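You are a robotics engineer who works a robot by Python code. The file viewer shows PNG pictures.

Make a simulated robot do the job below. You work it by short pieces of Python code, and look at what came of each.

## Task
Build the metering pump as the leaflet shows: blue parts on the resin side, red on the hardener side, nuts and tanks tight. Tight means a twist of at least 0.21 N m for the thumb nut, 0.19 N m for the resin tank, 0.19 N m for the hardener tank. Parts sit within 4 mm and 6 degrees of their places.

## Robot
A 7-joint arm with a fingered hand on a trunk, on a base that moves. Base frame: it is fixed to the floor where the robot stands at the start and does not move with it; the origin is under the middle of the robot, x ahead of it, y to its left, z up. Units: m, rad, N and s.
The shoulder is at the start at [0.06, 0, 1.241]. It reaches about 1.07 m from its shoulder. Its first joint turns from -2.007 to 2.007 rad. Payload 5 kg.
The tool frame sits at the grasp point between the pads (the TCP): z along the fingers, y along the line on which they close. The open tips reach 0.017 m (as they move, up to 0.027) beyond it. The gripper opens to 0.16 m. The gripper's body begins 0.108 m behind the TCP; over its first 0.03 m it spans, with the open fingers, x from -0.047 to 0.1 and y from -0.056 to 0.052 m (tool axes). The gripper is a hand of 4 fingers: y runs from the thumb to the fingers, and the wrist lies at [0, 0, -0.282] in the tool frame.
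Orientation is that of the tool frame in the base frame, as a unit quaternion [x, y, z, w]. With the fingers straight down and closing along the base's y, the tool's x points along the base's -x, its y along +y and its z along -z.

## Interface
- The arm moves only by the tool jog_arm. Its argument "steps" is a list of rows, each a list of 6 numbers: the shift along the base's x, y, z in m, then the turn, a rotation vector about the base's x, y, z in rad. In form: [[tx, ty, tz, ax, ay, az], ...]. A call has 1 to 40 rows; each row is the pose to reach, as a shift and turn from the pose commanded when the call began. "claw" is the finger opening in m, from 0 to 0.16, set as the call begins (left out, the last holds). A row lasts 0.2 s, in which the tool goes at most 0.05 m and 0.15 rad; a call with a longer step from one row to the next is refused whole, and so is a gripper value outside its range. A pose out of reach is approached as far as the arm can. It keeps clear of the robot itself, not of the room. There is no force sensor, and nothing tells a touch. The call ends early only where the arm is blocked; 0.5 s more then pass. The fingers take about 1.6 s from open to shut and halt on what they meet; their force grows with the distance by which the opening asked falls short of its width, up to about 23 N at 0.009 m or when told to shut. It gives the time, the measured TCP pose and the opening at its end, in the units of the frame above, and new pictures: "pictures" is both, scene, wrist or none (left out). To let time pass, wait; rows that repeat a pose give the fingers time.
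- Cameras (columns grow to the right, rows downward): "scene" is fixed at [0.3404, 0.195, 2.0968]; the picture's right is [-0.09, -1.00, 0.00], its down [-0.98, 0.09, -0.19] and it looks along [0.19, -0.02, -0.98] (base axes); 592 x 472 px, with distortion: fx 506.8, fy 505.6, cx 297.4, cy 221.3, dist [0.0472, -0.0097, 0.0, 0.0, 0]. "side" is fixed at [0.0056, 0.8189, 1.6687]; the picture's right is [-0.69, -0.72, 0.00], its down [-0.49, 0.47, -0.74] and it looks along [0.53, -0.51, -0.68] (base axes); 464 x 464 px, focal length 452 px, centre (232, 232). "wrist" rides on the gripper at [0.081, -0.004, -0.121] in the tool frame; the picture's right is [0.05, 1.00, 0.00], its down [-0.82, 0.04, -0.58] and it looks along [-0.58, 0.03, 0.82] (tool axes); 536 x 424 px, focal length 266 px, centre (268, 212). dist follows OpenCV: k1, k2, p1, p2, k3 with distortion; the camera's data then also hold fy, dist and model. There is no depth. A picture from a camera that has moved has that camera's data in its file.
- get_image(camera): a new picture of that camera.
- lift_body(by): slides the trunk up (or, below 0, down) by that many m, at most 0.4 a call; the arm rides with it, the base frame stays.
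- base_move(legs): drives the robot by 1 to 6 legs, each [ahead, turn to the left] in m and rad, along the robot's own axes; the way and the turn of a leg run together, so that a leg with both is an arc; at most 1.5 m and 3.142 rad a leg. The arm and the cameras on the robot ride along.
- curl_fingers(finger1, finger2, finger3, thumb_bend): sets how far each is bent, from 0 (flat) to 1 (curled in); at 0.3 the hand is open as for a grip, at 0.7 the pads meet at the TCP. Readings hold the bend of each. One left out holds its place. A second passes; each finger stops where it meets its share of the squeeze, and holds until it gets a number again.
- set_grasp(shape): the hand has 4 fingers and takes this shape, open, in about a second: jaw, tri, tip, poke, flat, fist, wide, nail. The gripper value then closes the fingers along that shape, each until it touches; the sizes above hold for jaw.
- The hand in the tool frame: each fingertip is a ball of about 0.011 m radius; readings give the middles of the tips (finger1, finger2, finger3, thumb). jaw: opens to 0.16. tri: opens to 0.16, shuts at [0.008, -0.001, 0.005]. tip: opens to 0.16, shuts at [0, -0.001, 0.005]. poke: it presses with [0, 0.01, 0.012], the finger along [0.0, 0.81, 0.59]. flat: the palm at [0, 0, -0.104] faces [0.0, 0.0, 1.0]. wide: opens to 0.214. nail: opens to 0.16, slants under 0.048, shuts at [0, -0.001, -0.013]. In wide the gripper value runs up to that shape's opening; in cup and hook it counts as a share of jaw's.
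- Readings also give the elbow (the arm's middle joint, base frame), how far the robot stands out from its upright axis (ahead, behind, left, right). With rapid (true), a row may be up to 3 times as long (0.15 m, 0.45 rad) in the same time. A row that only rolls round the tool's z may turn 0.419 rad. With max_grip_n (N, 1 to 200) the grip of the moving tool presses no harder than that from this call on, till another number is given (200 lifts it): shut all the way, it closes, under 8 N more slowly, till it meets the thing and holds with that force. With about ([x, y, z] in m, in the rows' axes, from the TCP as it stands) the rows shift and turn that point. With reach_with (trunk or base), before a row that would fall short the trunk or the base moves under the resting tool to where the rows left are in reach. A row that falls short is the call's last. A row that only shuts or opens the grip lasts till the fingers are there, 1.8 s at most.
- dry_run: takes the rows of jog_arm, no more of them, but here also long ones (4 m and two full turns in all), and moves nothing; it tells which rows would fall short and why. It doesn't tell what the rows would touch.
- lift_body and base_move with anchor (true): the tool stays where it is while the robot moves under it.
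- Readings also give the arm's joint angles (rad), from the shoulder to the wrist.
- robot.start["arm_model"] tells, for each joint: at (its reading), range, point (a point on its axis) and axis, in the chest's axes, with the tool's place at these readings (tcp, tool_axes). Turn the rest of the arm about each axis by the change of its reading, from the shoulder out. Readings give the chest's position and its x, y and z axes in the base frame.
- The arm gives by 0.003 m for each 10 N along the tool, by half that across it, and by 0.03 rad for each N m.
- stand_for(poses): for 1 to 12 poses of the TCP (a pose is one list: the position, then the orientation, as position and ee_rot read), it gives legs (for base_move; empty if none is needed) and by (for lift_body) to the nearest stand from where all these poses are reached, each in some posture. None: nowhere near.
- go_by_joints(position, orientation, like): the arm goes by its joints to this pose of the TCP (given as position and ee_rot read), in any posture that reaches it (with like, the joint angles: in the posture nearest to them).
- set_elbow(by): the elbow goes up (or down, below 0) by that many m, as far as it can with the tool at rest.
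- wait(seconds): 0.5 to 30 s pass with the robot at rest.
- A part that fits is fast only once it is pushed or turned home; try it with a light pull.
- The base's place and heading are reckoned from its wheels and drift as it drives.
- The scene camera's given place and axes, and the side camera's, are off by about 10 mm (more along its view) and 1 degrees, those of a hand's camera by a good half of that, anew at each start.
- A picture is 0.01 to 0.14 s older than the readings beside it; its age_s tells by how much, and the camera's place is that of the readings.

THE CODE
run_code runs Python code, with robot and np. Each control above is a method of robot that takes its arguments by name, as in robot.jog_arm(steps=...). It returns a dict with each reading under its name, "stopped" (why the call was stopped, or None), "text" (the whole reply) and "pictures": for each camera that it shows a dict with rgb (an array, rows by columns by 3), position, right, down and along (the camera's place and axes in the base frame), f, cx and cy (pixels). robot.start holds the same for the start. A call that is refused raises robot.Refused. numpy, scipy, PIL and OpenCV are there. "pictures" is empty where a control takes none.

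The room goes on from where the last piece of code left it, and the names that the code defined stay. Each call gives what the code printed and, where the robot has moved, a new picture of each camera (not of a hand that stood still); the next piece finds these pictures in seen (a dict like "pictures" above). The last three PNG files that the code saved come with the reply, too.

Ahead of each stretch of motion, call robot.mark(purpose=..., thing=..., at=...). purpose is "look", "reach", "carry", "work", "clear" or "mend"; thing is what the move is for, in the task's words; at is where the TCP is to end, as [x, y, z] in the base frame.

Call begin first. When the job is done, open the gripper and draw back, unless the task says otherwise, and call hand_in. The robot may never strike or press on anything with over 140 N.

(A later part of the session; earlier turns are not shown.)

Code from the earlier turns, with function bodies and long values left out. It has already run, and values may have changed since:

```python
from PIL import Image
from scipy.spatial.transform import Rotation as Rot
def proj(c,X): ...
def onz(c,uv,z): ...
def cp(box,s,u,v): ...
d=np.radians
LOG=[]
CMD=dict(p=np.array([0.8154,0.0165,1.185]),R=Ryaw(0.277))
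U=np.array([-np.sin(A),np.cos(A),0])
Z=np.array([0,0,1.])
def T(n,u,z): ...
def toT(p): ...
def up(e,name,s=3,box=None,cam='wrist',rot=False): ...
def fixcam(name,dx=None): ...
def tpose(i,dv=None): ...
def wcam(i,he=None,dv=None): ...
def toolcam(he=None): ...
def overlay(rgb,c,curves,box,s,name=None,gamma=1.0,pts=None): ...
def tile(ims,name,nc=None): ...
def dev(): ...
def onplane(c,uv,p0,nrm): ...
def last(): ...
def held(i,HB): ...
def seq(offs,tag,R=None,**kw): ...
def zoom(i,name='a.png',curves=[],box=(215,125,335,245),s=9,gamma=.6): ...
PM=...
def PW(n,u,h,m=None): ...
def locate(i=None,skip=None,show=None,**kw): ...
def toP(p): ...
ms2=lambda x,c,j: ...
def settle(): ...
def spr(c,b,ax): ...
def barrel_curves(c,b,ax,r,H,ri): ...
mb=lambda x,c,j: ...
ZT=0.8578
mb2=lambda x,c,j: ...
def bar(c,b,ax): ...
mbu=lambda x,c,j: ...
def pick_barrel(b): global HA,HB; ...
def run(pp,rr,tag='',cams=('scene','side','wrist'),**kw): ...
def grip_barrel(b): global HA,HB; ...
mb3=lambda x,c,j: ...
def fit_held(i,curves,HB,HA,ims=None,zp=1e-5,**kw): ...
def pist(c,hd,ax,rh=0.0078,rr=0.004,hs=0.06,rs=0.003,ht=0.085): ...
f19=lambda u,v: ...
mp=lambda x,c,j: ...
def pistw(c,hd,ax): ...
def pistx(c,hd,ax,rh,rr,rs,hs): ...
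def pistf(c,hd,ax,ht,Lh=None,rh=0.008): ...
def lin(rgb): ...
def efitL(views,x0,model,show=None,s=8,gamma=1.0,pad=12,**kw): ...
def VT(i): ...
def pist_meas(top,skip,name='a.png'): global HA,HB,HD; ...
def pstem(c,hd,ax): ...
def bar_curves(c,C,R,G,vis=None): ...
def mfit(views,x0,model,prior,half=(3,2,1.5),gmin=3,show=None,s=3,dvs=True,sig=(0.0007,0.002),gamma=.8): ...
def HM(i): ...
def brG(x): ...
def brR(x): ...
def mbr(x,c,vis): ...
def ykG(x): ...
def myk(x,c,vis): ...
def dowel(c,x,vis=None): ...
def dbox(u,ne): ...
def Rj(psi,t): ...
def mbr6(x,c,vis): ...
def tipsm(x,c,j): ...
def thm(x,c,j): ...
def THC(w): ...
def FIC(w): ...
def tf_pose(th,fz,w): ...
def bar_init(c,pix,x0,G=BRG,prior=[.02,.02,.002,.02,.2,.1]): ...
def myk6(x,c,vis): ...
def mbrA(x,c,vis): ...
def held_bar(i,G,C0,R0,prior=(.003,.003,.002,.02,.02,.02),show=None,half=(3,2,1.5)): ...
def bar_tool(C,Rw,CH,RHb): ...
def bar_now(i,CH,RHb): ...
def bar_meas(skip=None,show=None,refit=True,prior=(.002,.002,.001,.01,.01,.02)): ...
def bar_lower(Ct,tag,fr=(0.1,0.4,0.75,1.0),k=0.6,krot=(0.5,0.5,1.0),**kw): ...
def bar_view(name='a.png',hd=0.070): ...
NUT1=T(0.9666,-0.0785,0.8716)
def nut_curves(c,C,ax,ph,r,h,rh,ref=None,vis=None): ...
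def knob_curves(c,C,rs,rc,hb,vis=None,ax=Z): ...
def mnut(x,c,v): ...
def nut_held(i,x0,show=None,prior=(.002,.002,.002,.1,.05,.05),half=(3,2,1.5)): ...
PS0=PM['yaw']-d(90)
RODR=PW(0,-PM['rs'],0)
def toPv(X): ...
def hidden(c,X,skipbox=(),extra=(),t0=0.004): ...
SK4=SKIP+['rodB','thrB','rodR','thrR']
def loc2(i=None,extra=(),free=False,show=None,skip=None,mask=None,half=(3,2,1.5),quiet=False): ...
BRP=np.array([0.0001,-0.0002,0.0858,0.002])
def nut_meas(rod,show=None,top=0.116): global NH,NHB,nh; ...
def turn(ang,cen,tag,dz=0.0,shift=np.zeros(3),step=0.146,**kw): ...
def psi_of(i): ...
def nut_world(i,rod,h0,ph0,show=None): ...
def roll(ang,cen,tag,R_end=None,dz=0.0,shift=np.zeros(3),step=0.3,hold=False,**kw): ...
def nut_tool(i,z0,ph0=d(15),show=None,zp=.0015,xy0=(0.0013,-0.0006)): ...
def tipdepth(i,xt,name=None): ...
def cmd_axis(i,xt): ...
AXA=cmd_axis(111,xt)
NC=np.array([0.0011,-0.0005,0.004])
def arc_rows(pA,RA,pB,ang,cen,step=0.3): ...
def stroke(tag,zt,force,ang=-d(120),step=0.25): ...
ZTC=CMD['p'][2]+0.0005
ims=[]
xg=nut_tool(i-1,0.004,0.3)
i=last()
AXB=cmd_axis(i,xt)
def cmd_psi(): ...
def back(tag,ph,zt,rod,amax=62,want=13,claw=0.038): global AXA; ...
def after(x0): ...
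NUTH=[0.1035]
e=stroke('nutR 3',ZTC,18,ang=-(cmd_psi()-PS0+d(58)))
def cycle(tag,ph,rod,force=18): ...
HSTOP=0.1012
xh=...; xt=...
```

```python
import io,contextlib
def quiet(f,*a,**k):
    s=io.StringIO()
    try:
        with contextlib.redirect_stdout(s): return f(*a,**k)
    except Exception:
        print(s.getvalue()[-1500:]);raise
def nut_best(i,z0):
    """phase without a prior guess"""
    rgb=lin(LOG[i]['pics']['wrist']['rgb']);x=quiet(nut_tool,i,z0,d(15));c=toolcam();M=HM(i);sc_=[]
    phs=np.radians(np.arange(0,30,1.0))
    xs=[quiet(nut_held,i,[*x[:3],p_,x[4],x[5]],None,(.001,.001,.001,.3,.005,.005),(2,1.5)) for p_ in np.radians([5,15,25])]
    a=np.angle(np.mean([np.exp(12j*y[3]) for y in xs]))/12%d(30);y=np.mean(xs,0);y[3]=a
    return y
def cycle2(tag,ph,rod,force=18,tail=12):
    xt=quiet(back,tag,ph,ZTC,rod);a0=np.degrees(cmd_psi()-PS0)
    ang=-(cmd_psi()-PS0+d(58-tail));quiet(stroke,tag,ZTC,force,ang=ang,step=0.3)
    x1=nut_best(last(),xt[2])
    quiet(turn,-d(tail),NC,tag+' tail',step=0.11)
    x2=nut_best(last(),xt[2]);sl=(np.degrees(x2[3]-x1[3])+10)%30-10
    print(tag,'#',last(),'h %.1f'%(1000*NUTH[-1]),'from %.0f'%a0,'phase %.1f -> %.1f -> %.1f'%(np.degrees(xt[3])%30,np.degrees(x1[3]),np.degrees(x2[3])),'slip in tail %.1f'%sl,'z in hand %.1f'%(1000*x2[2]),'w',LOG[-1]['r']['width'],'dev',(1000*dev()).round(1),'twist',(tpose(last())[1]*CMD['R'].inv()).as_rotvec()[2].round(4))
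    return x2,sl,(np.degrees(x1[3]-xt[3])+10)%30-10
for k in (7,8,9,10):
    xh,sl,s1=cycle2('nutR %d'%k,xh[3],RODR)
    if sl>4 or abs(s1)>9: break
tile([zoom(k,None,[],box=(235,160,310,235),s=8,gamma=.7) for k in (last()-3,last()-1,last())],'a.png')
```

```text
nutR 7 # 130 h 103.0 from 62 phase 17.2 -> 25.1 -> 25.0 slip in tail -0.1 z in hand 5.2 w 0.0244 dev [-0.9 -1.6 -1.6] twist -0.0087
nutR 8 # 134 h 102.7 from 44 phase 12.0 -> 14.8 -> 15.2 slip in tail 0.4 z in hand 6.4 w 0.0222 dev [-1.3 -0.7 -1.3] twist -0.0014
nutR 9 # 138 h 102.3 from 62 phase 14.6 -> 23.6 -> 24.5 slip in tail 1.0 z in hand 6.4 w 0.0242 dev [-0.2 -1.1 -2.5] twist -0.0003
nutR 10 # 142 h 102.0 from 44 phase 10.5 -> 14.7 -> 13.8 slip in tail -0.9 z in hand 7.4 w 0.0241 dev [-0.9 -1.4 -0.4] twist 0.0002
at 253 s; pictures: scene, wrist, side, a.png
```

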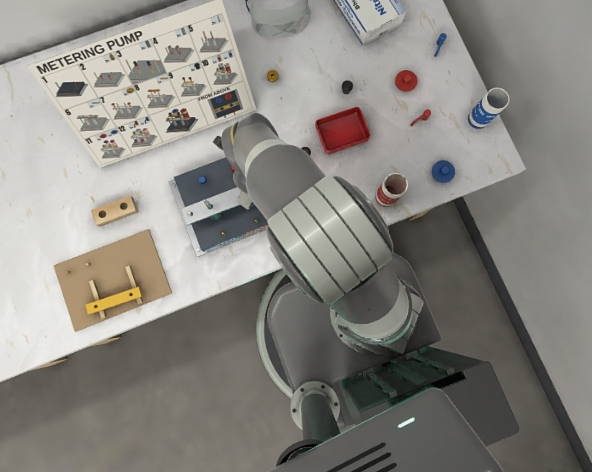

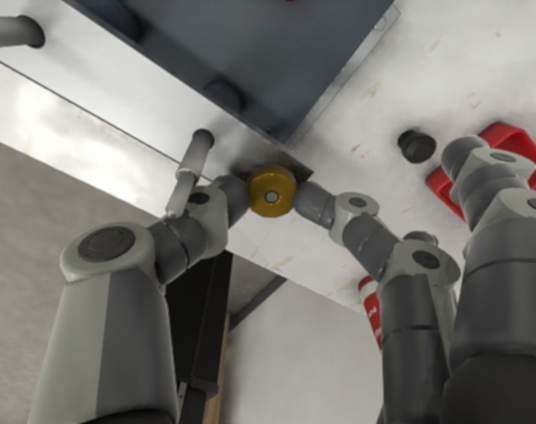

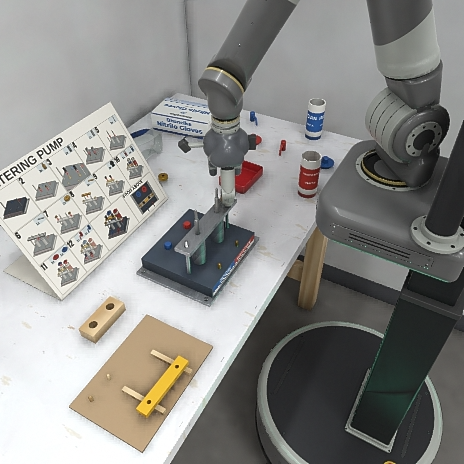

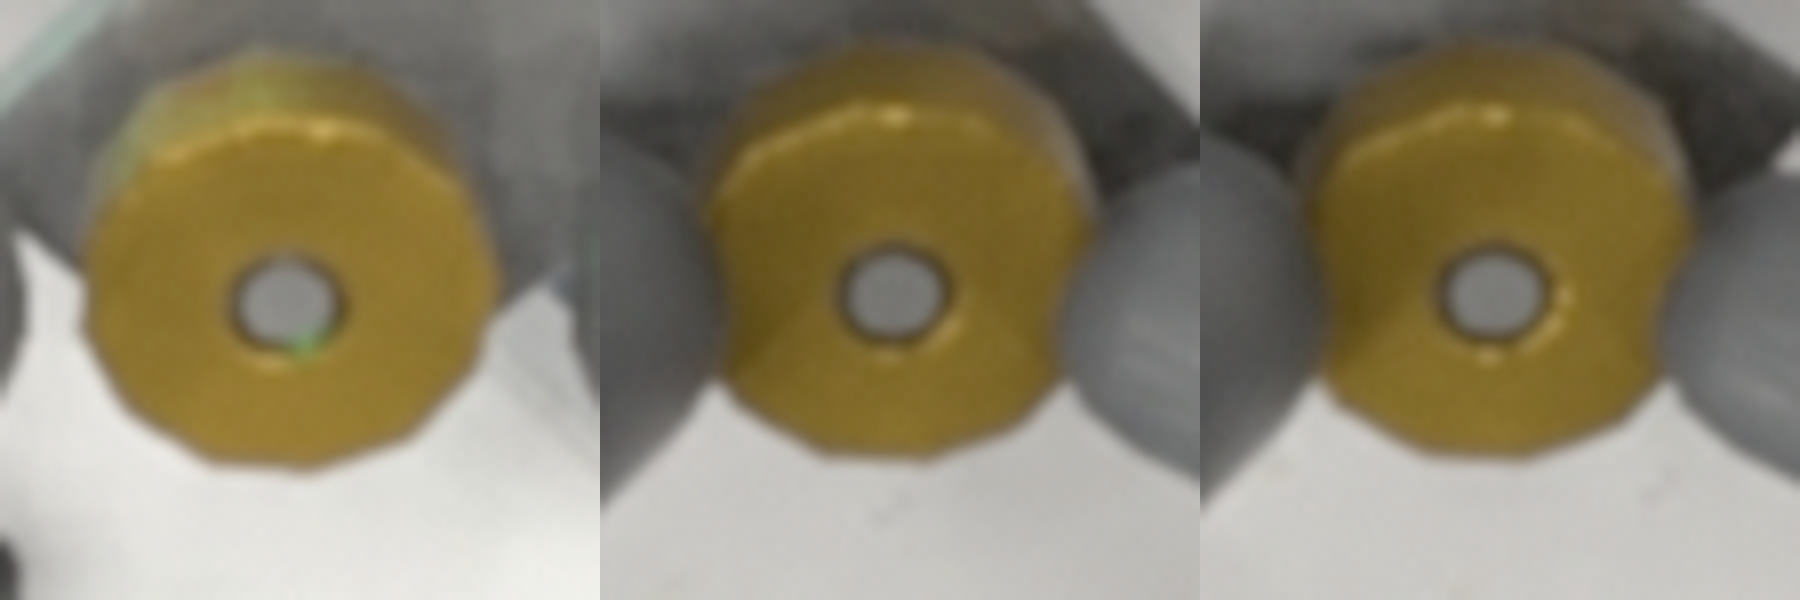

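```python
ZTC-=0.0009
for k in (11,12,13,14):
    xh,sl,s1=cycle2('nutR %d'%k,xh[3],RODR)
    if sl>4: break
tile([zoom(k,None,[],box=(235,160,310,235),s=8,gamma=.7) for k in (last()-3,last()-1,last())],'a.png')
```

```text
nutR 11 # 146 h 101.6 from 62 phase 11.4 -> 16.0 -> 16.4 slip in tail 0.4 z in hand 6.6 w 0.0242 dev [ 0.4 -0.9 -0.7] twist -0.0028
nutR 12 # 150 h 101.1 from 62 phase 16.8 -> 25.3 -> 25.2 slip in tail -0.1 z in hand 6.5 w 0.0253 dev [-1.6 -1.1 -1.5] twist 0.0003
nutR 13 # 154 h 100.8 from 44 phase 13.0 -> 15.1 -> 15.6 slip in tail 0.6 z in hand 6.9 w 0.0238 dev [-1.  -0.1 -1.3] twist -0.0028
nutR 14 # 158 h 100.3 from 62 phase 15.6 -> 25.4 -> 25.2 slip in tail -0.2 z in hand 8.5 w 0.0256 dev [-0.5 -0.1 -1. ] twist -0.0
at 278 s; pictures: scene, wrist, side, a.png
```

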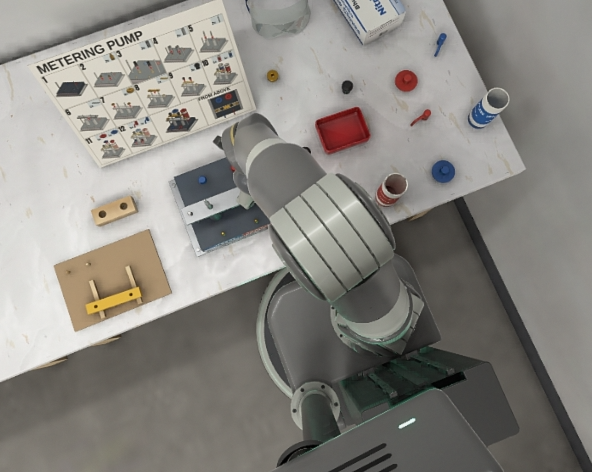

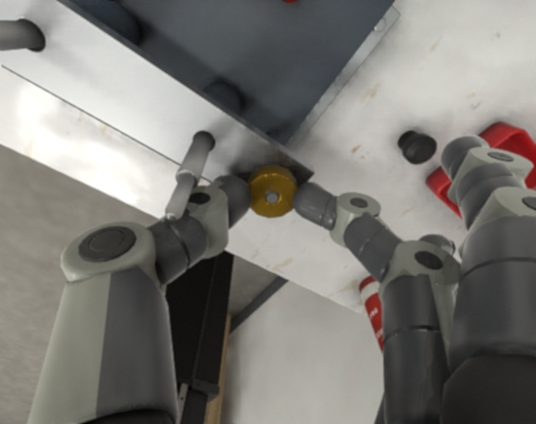

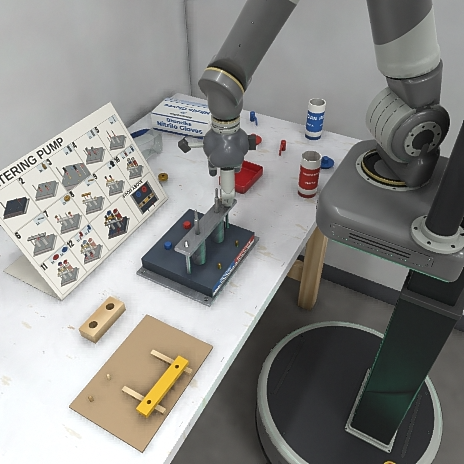

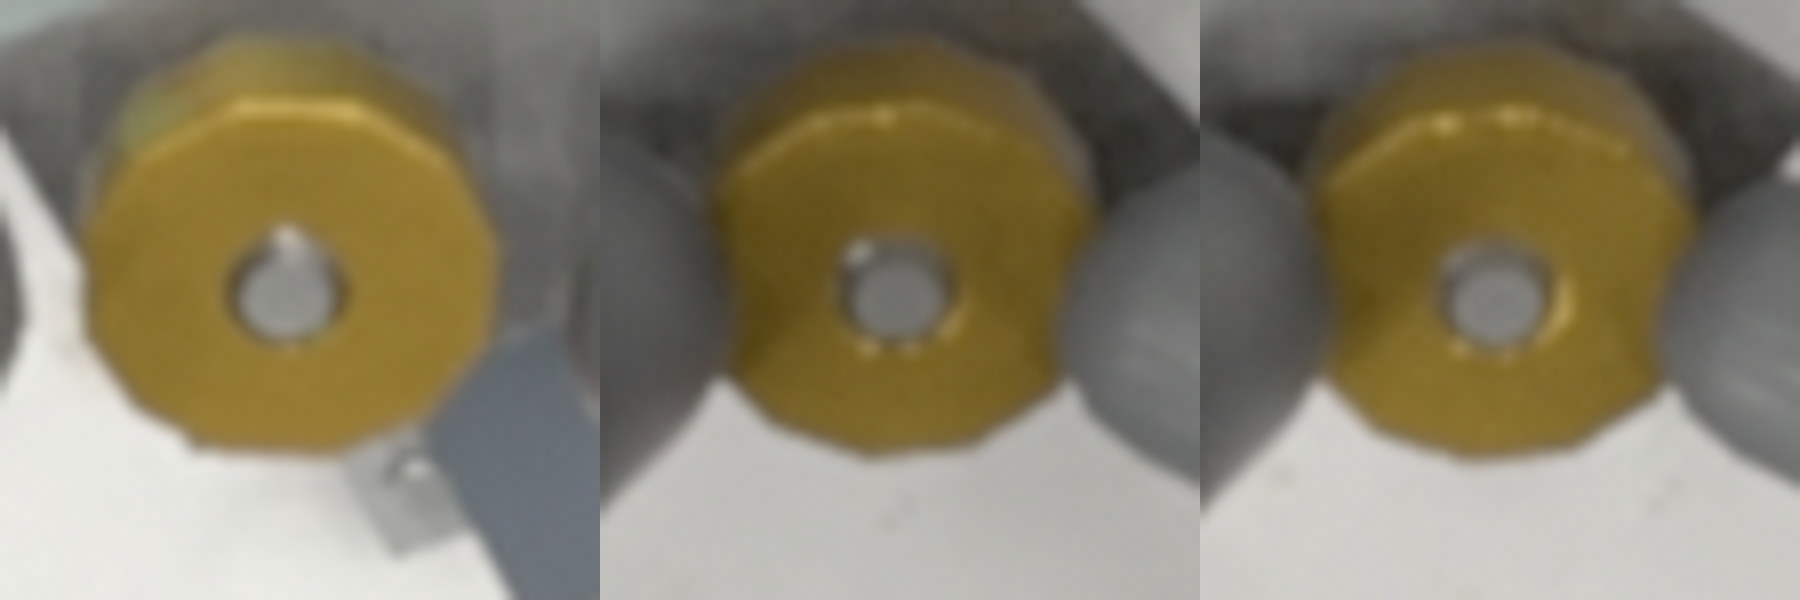

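```python
for k in (15,16,17):
    xh,sl,s1=cycle2('nutR %d'%k,xh[3],RODR)
    if sl>4: break
tile([zoom(k,None,[],box=(235,160,310,235),s=8,gamma=.7) for k in (last()-3,last()-1,last())],'a.png')
```

```text
nutR 15 # 162 h 99.8 from 44 phase 12.7 -> 14.7 -> 14.9 slip in tail 0.2 z in hand 8.1 w 0.0224 dev [-0.4 -0.5 -1.4] twist -0.0015
nutR 16 # 166 h 99.6 from 62 phase 13.3 -> 20.6 -> 23.0 slip in tail 2.3 z in hand 8.1 w 0.0229 dev [-0.9 -0.4 -1.7] twist -0.0014
nutR 17 # 170 h 99.1 from 42 phase 10.5 -> 12.8 -> 13.7 slip in tail 0.9 z in hand 9.2 w 0.0228 dev [-0.5 -1.1 -0.5] twist -0.0022
at 298 s; pictures: scene, wrist, side, a.png
```

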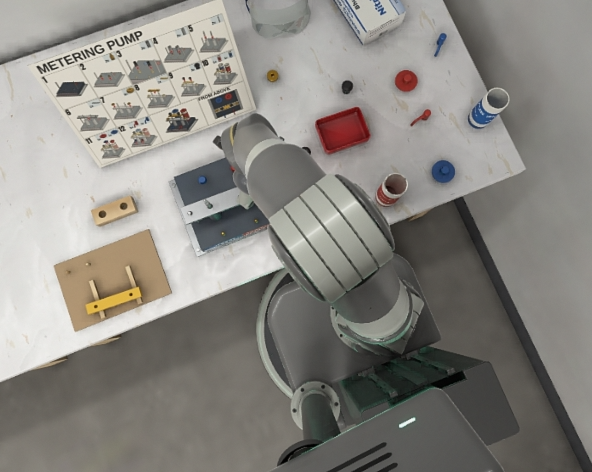

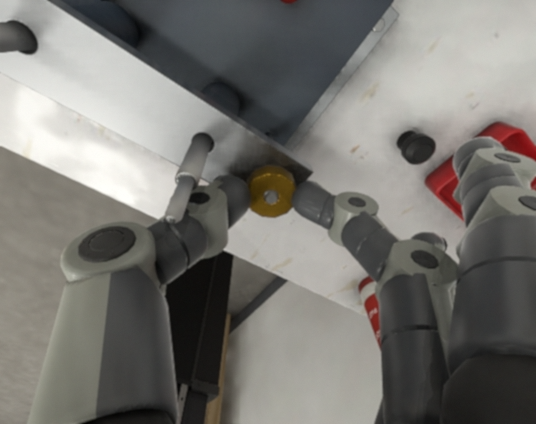

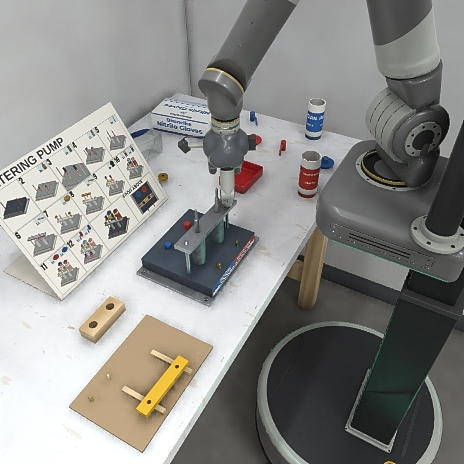

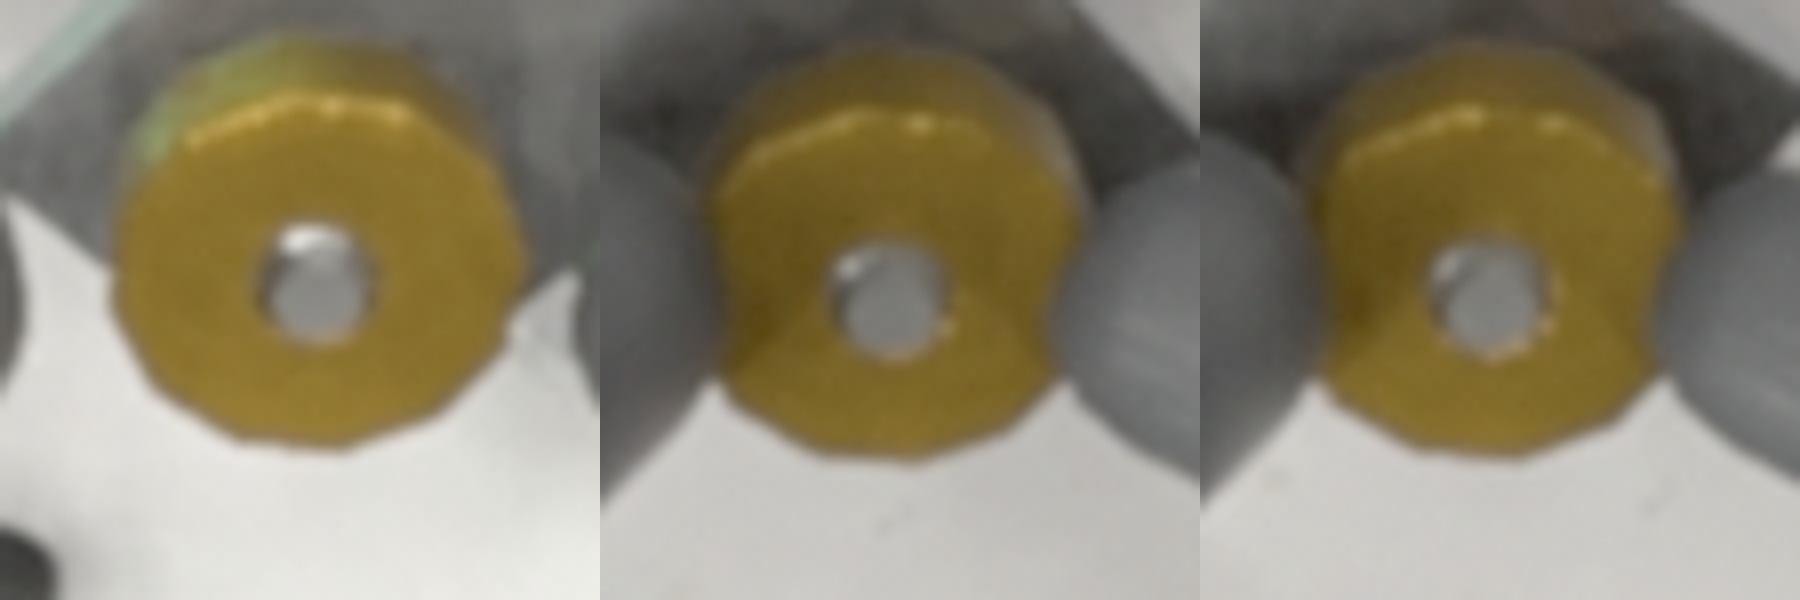

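```python
ks=[k for k in range(108,len(LOG)) if 'side' in LOG[k]['pics']];sel=[117,158,162,166,170]
tile([Image.fromarray(LOG[k]['pics']['side']['rgb']).crop((170,195,240,275)).resize((630,720),Image.BICUBIC) for k in sel],'a.png',3)
for k in (115,139,147,155,159,163,167):
    x=quiet(mfit,[(k,'wrist')],[*toT(PW(*BRP[:3])),0,0,PM['yaw']-d(16.5)+0.002],lambda x,c,v:{kk:vv for kk,vv in mbrA(x,c,v).items() if kk[0]!='h'},[.002,.002,.002,.05,.02,.02],dvs=False)
    quiet(locate,k,SK4)
    y=quiet(mfit,[(k,'wrist')],x,lambda x,c,v:{kk:vv for kk,vv in mbrA(x,c,v).items() if kk[0]!='h'},[.002,.002,.002,.05,.02,.02],dvs=False)
    print(k,LOG[k]['tag'],(1000*toP(T(*y[:3]))).round(1),y[3:].round(4))
```

```text
115 nutR 3 back [ 0.1 -0.1 86.2] [-0.0017  0.0091  0.0107]
139 nutR 10 back [ 0.1 -0.  86.4] [0.0001 0.0155 0.0113]
147 nutR 12 back [-0.2 -0.2 86.6] [-0.0008  0.0009  0.0096]
155 nutR 14 back [-0.1 -0.1 86.8] [-0.0018  0.004   0.0098]
159 nutR 15 back [ 0.1 -0.2 86.9] [0.0093 0.0119 0.0107]
163 nutR 16 back [-0.3 -0.3 88.3] [0.0211 0.004  0.0085]
167 nutR 17 back [ 0.2 -0.1 88.5] [0.0357 0.0154 0.0089]
at 298 s; pictures: a.png
```

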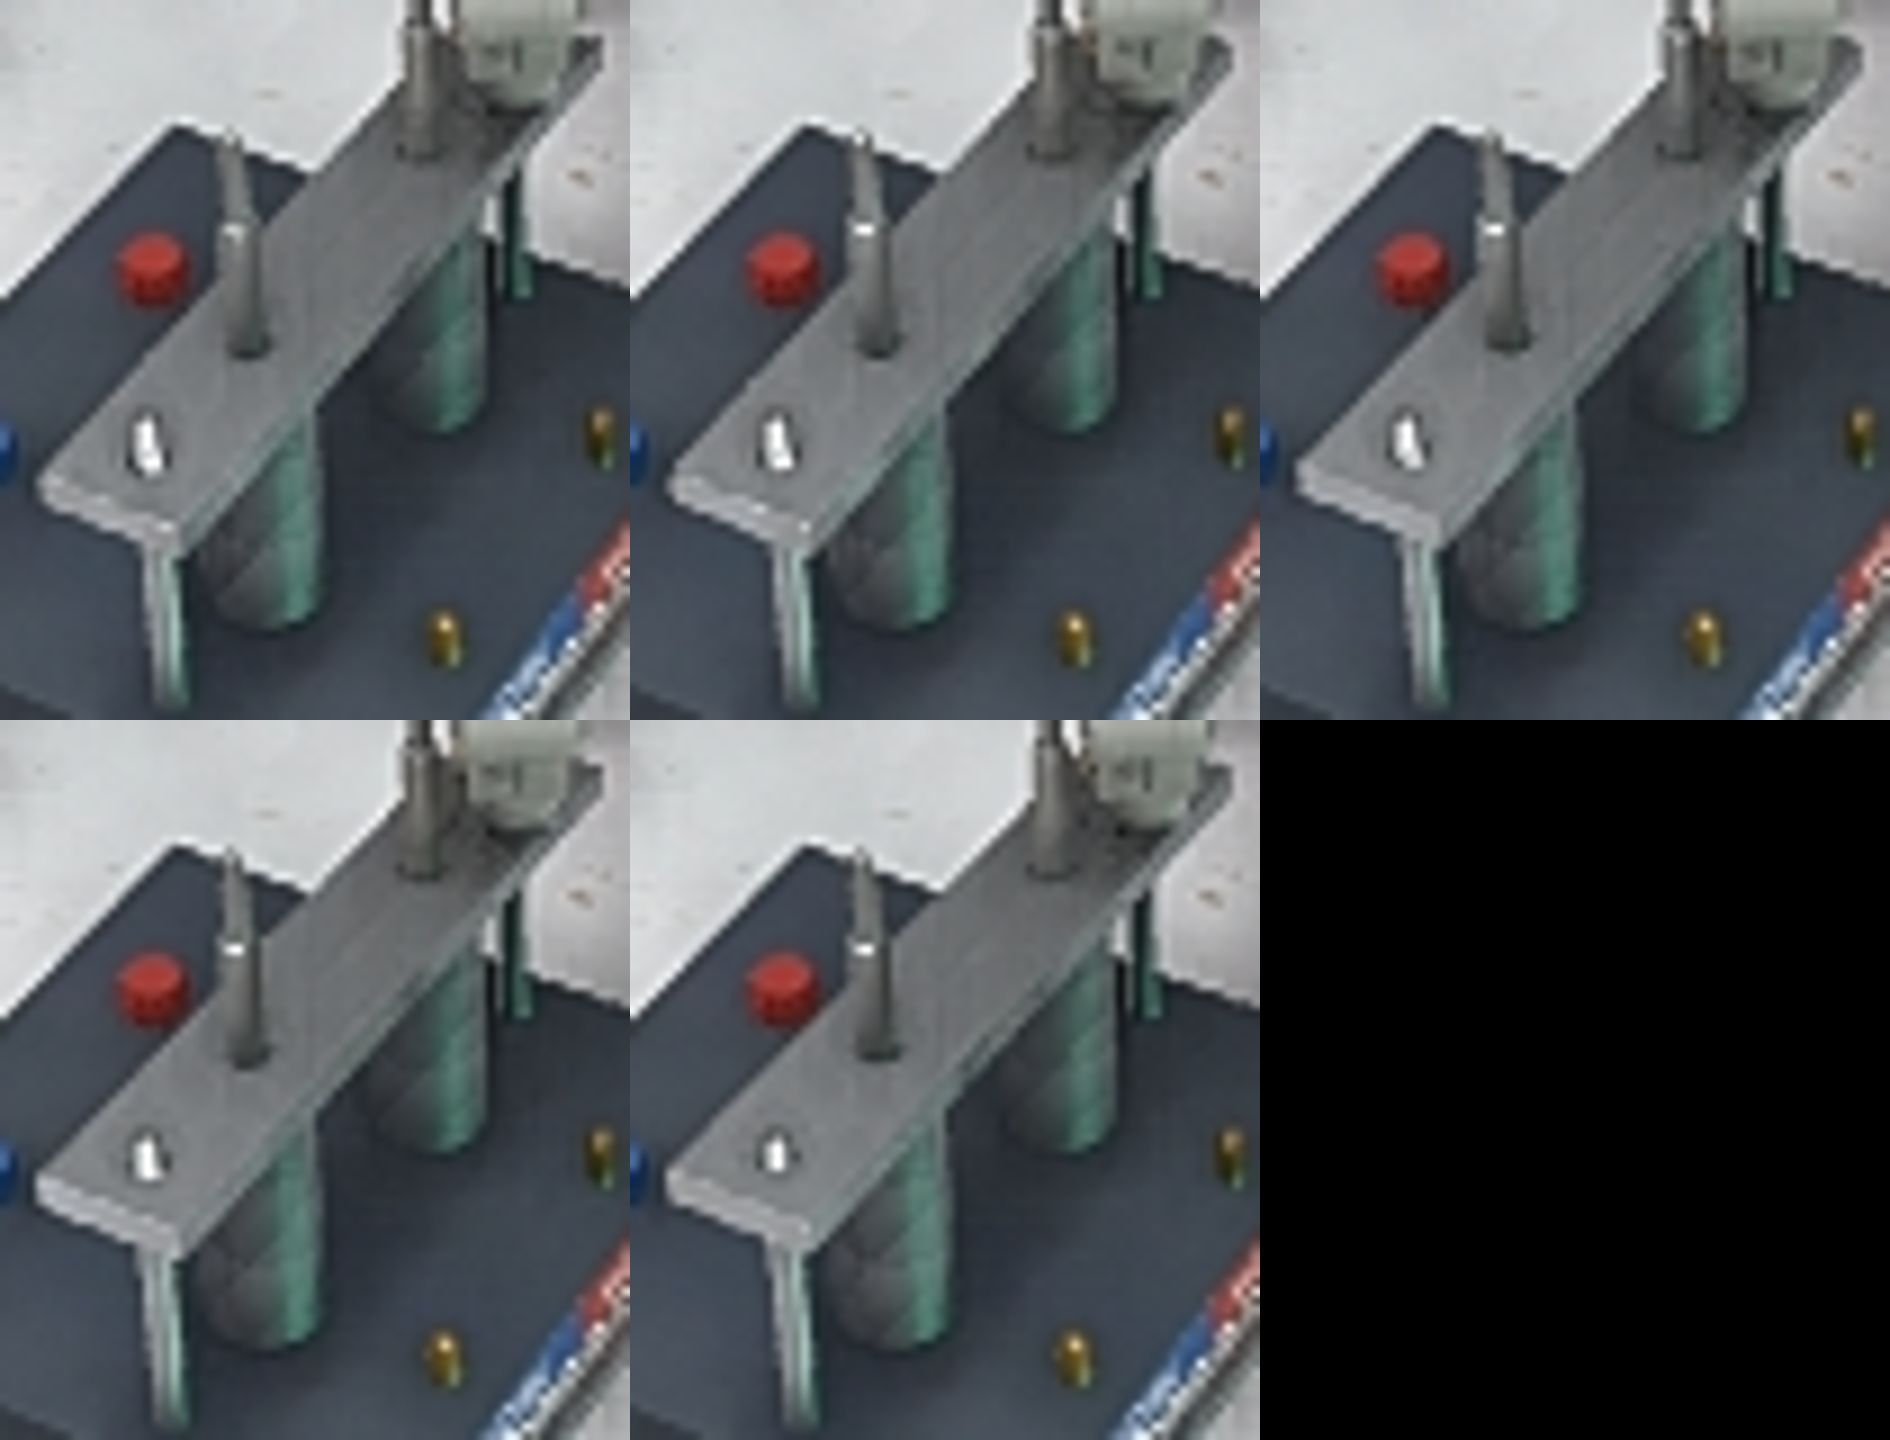

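```python
def pitch(k):
    quiet(locate,k,SK4);m=lambda x,c,v:{kk:vv for kk,vv in mbrA(x,c,v).items() if kk[0]!='h'};best=None
    y=np.array([*toT(PW(*BRP[:3]+[0,0,0.058*PIT[0]])),PIT[0],0,PM['yaw']-d(16.5)+0.001])
    for _ in range(2): y=quiet(mfit,[(k,'wrist')],y,m,[.002,.002,.002,.05,.02,.02],dvs=False,half=(4,3,2,1.5))
    print(k,LOG[k]['tag'],'bridge',(1000*toP(T(*y[:3]))).round(1),y[3:].round(4));PIT[0]=y[3];return y[3]
def swing(tag,to,claw=None,force=None,step=0.3):
    """turn about the rod to the angle 'to' (deg from across), after opening or closing"""
    now=np.degrees(cmd_psi()-PS0);Ra=CMD['R'];ax=lambda a:np.r_[(AXB+(AXA-AXB)*(a+58)/120)[:2],ZTC-NC[2]]
    pp,rr=arc_rows(ax(now),Ra,ax(to),d(to-now),NC,step);kw={}
    if claw is not None:
        if claw==0: quiet(seq,[ax(now)-Ra.apply(NC)-CMD['p']],tag+' grip',claw=0.0,max_grip_n=force,cams=('wrist',))
        else: pp=[CMD['p']]+pp;rr=[Ra]+rr;kw['claw']=claw
    return quiet(run,np.array(pp),Rot.concatenate(rr),tag,**kw)
robot.mark(purpose='mend',thing='first thumb nut: back it off so that the bridge lies flat',at=list(CMD['p']))
PIT=[0.033]
swing('nutR un1',60);p1_=pitch(last())
swing('nutR un2 back',-58,claw=0.038,step=0.36);x1=nut_best(last(),0.009);print('phase',np.degrees(x1[3]),x1[:3])
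swing('nutR un2',60,claw=0,force=18);PIT[0]-=0.013;p2_=pitch(last())
swing('nutR un3 back',-58,claw=0.038,step=0.36);x1=nut_best(last(),0.009);print('phase',np.degrees(x1[3]),x1[:3])
swing('nutR un3',60,claw=0,force=18);PIT[0]-=0.013;p3_=pitch(last())
tile([Image.fromarray(LOG[k]['pics']['side']['rgb']).crop((170,195,240,275)).resize((630,720),Image.BICUBIC) for k in (117,170,last())],'a.png',3)
```

```text
171 nutR un1 bridge [-0.9 -0.2 88.8] [ 0.0208  0.002  -0.0031]
phase 6.385263935267258 [ 0.0011 -0.0014  0.0086]
174 nutR un2 bridge [-1.2  0.2 88. ] [0.0127 0.0063 0.0024]
phase 22.49911402240594 [0.0009 0.0002 0.0086]
177 nutR un3 bridge [-1.3  0.1 86.9] [0.0038 0.0057 0.0069]
at 312 s; pictures: scene, wrist, side, a.png
```

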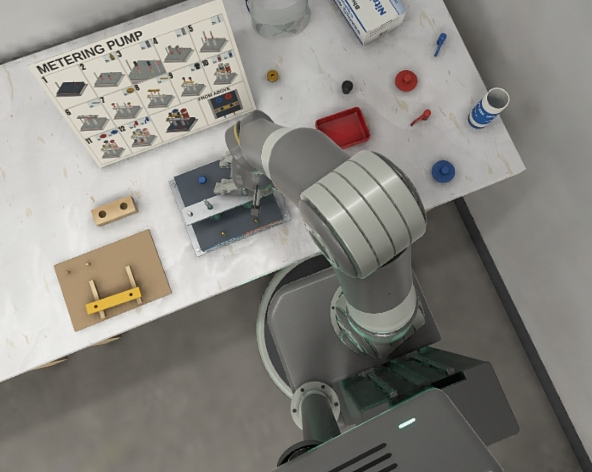

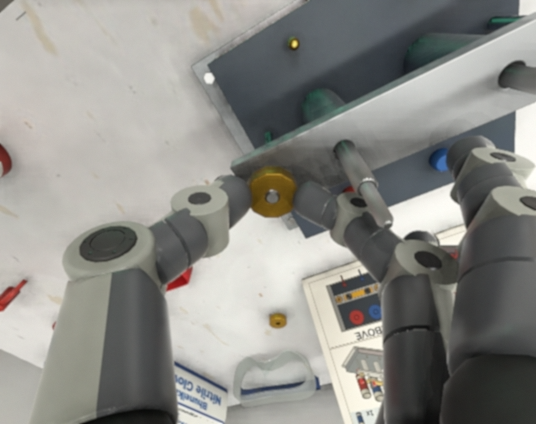

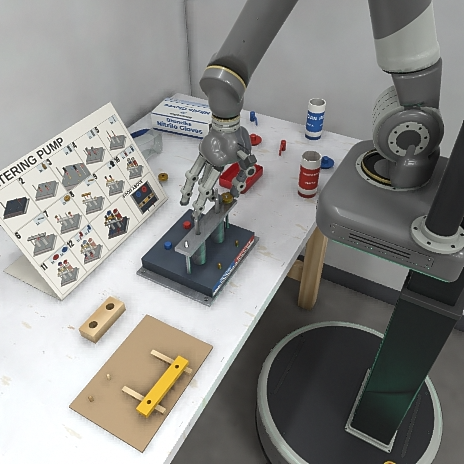

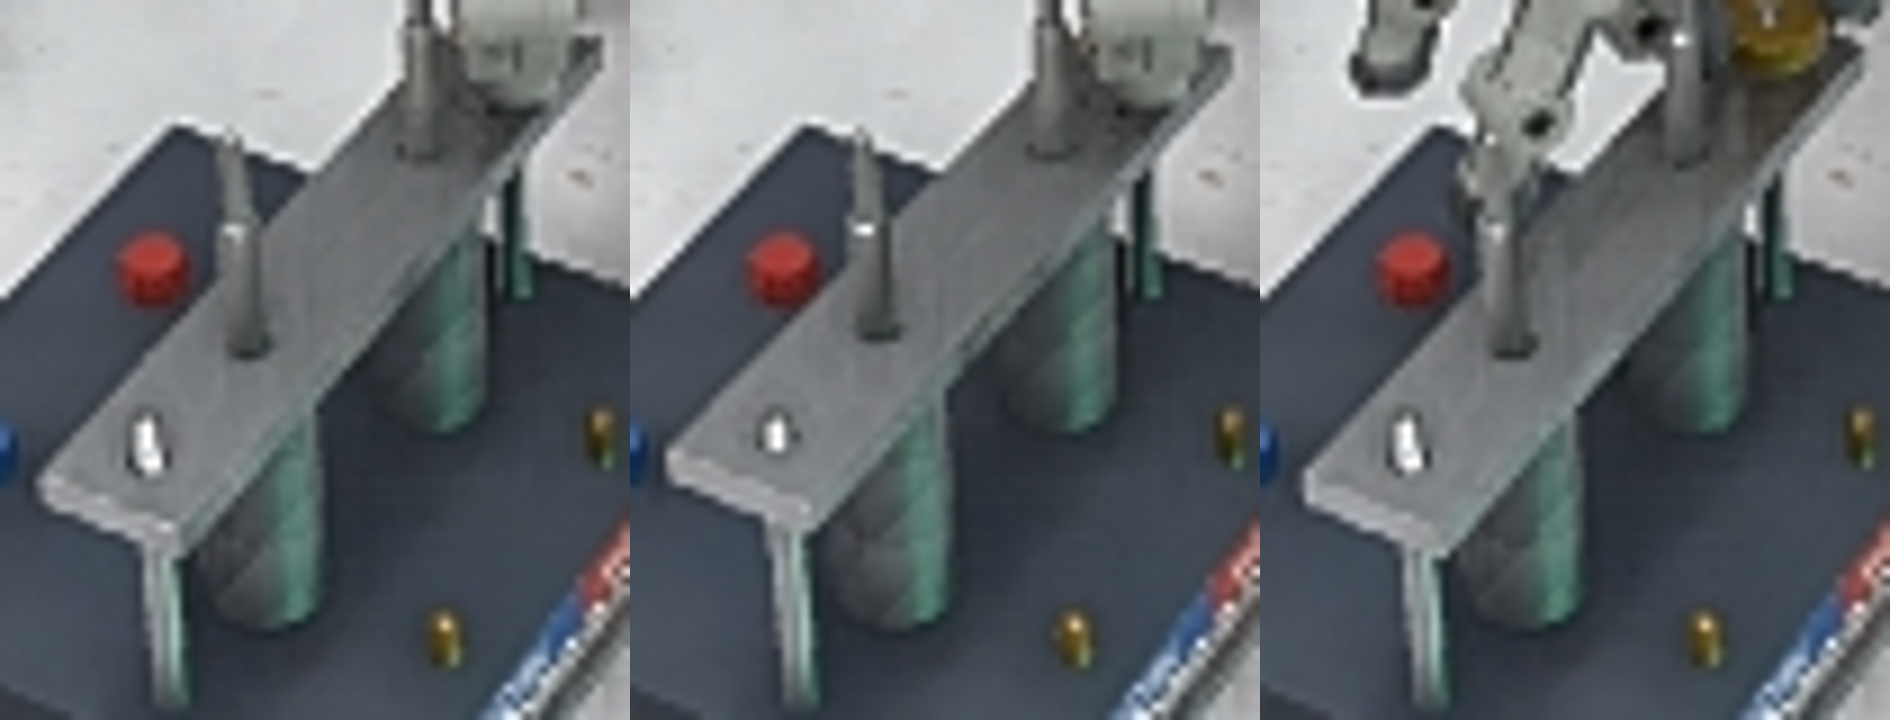

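```python
sc_,sd_=fixcam('scene'),fixcam('side')
im1=overlay(LOG[0]['pics']['scene']['rgb'],sc_,[],(190,0,400,150),5)
im2=overlay(LOG[70]['pics']['side']['rgb'],sd_,[],(70,85,240,235),5)
tile([im1,im2],'a.png')
im3=overlay(LOG[103]['pics']['wrist']['rgb'],wcam(103),[],(200,250,400,424),5)
im4=overlay(LOG[155]['pics']['wrist']['rgb'],wcam(155),[],(200,250,400,424),5)
tile([im3,im4],'b.png')
up(LOG[0],'c.png',5,(70,85,240,235),'side')
```

```text
at 312 s; pictures: b.png, c.png
```

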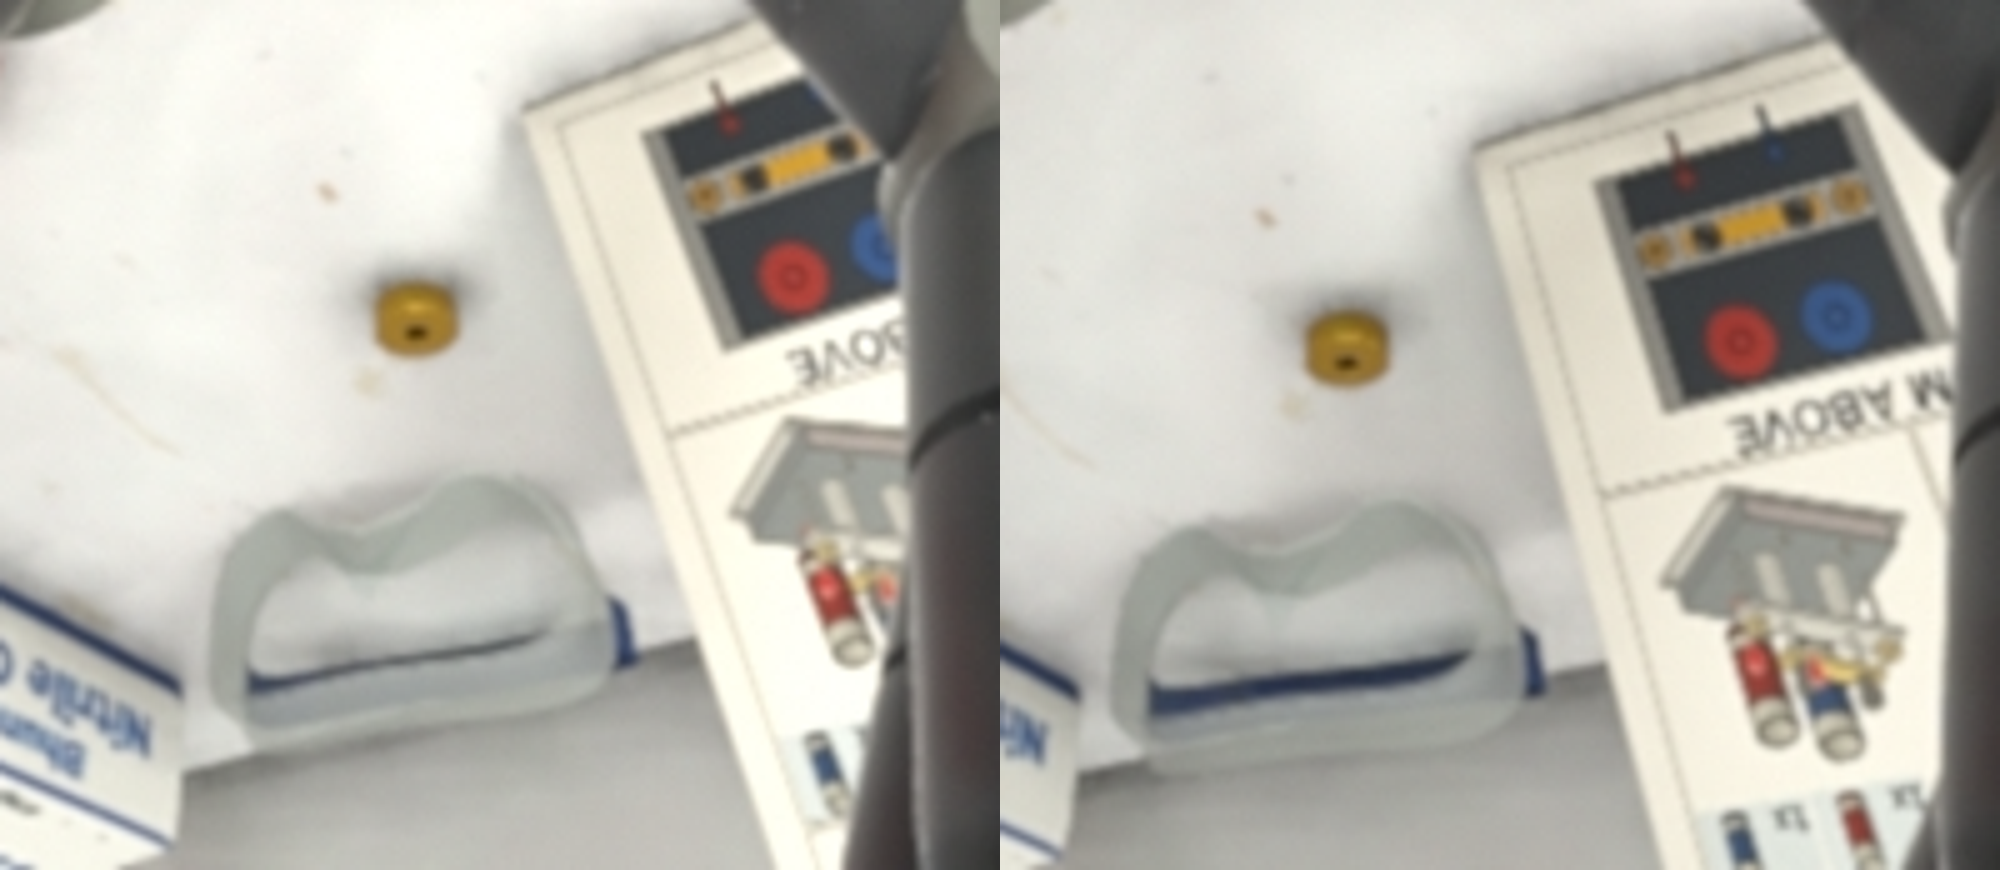

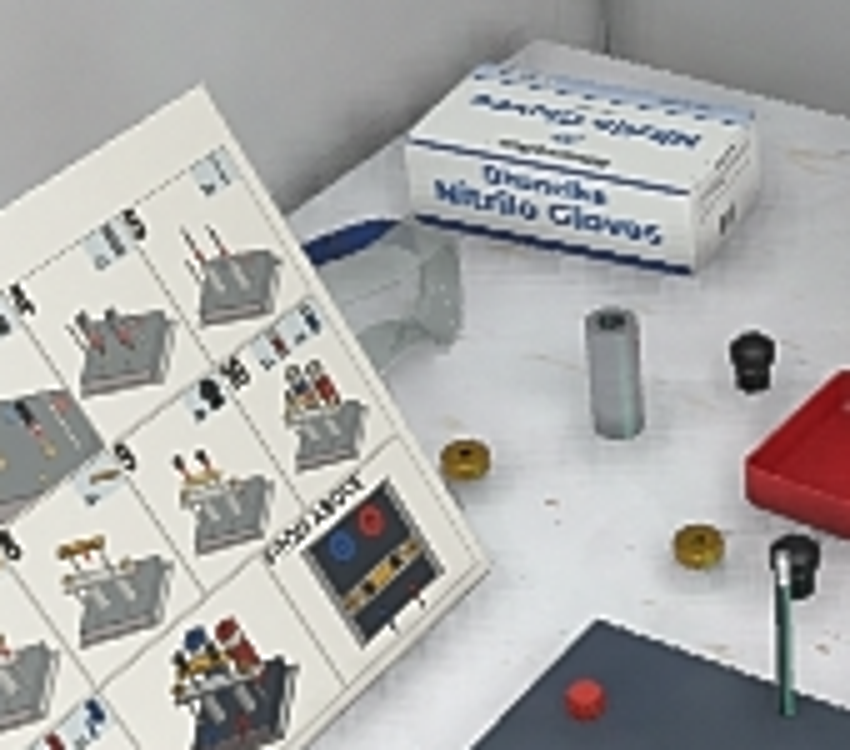

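```python
bx=(70,85);c=wcam(103)
lt=onplane(sd_,cp(bx,5,201,83),T(0,-0.008,0),U);print('leaflet top right (if u=-0.008)',toT(lt))
for uv in ((670,570),(785,865)): print('edge',toT(onplane(c,cp((200,250),5,*uv),T(0,-0.008,0),U)))
print('scene',proj(sc_,lt))
for uv in ((470,478),(280,510),(350,535),(555,510)): print('goggles foot',toT(onz(c,cp((200,250),5,*uv),ZT+0.003)))
for uv in ((470,478),(350,570),(560,600),(245,680)): print('goggles at z .91',toT(onz(c,cp((200,250),5,*uv),0.91)))
ims=[];bst=[]
for ph in np.radians([0,10,20]):
    bst.append(mfit([(98,'wrist'),(103,'wrist'),(155,'wrist'),(69,'wrist'),(139,'wrist'),(111,'wrist')],[*NUT1[:2],0.8724,ph],mnut,[.003,.003,.0005,.3],show=ims if ph==0 else None,s=9,half=(2,1.5,1.5)))
print([toT(b[:3]) for b in bst]);tile(ims,'a.png',3)
up(LOG[0],'b.png',5,(190,0,400,150),'scene')
```

```text
leaflet top right (if u=-0.008) [ 1.0488 -0.008   1.121 ]
edge [ 0.9606 -0.008   0.9695]
edge [ 1.0095 -0.008   1.02  ]
scene [221.8405  -3.2088]
goggles foot [ 1.0776 -0.1085  0.8608]
goggles foot [ 1.06   -0.1842  0.8608]
goggles foot [ 1.0915 -0.1693  0.8608]
goggles foot [ 1.1169 -0.089   0.8608]
goggles at z .91 [ 0.9943 -0.0748  0.91  ]
goggles at z .91 [ 1.0264 -0.1361  0.91  ]
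goggles at z .91 [ 1.0844 -0.0815  0.91  ]
goggles at z .91 [ 1.0793 -0.2099  0.91  ]
mfit [0.947  0.2003 0.8729 0.0165] sd [ 0.74  0.43  0.44 30.46] n [8, 95, 101, 90, 89, 94]
mfit [0.9469 0.2002 0.8729 0.1507] sd [ 0.74  0.43  0.44 30.28] n [6, 93, 102, 99, 87, 94]
mfit [0.9469 0.2001 0.8729 0.3243] sd [ 0.74  0.42  0.44 27.3 ] n [11, 91, 101, 91, 92, 96]
[array([ 0.9648, -0.0769,  0.8729]), array([ 0.9648, -0.0769,  0.8729]), array([ 0.9647, -0.077 ,  0.8729])]
at 312 s; pictures: a.png, b.png
```

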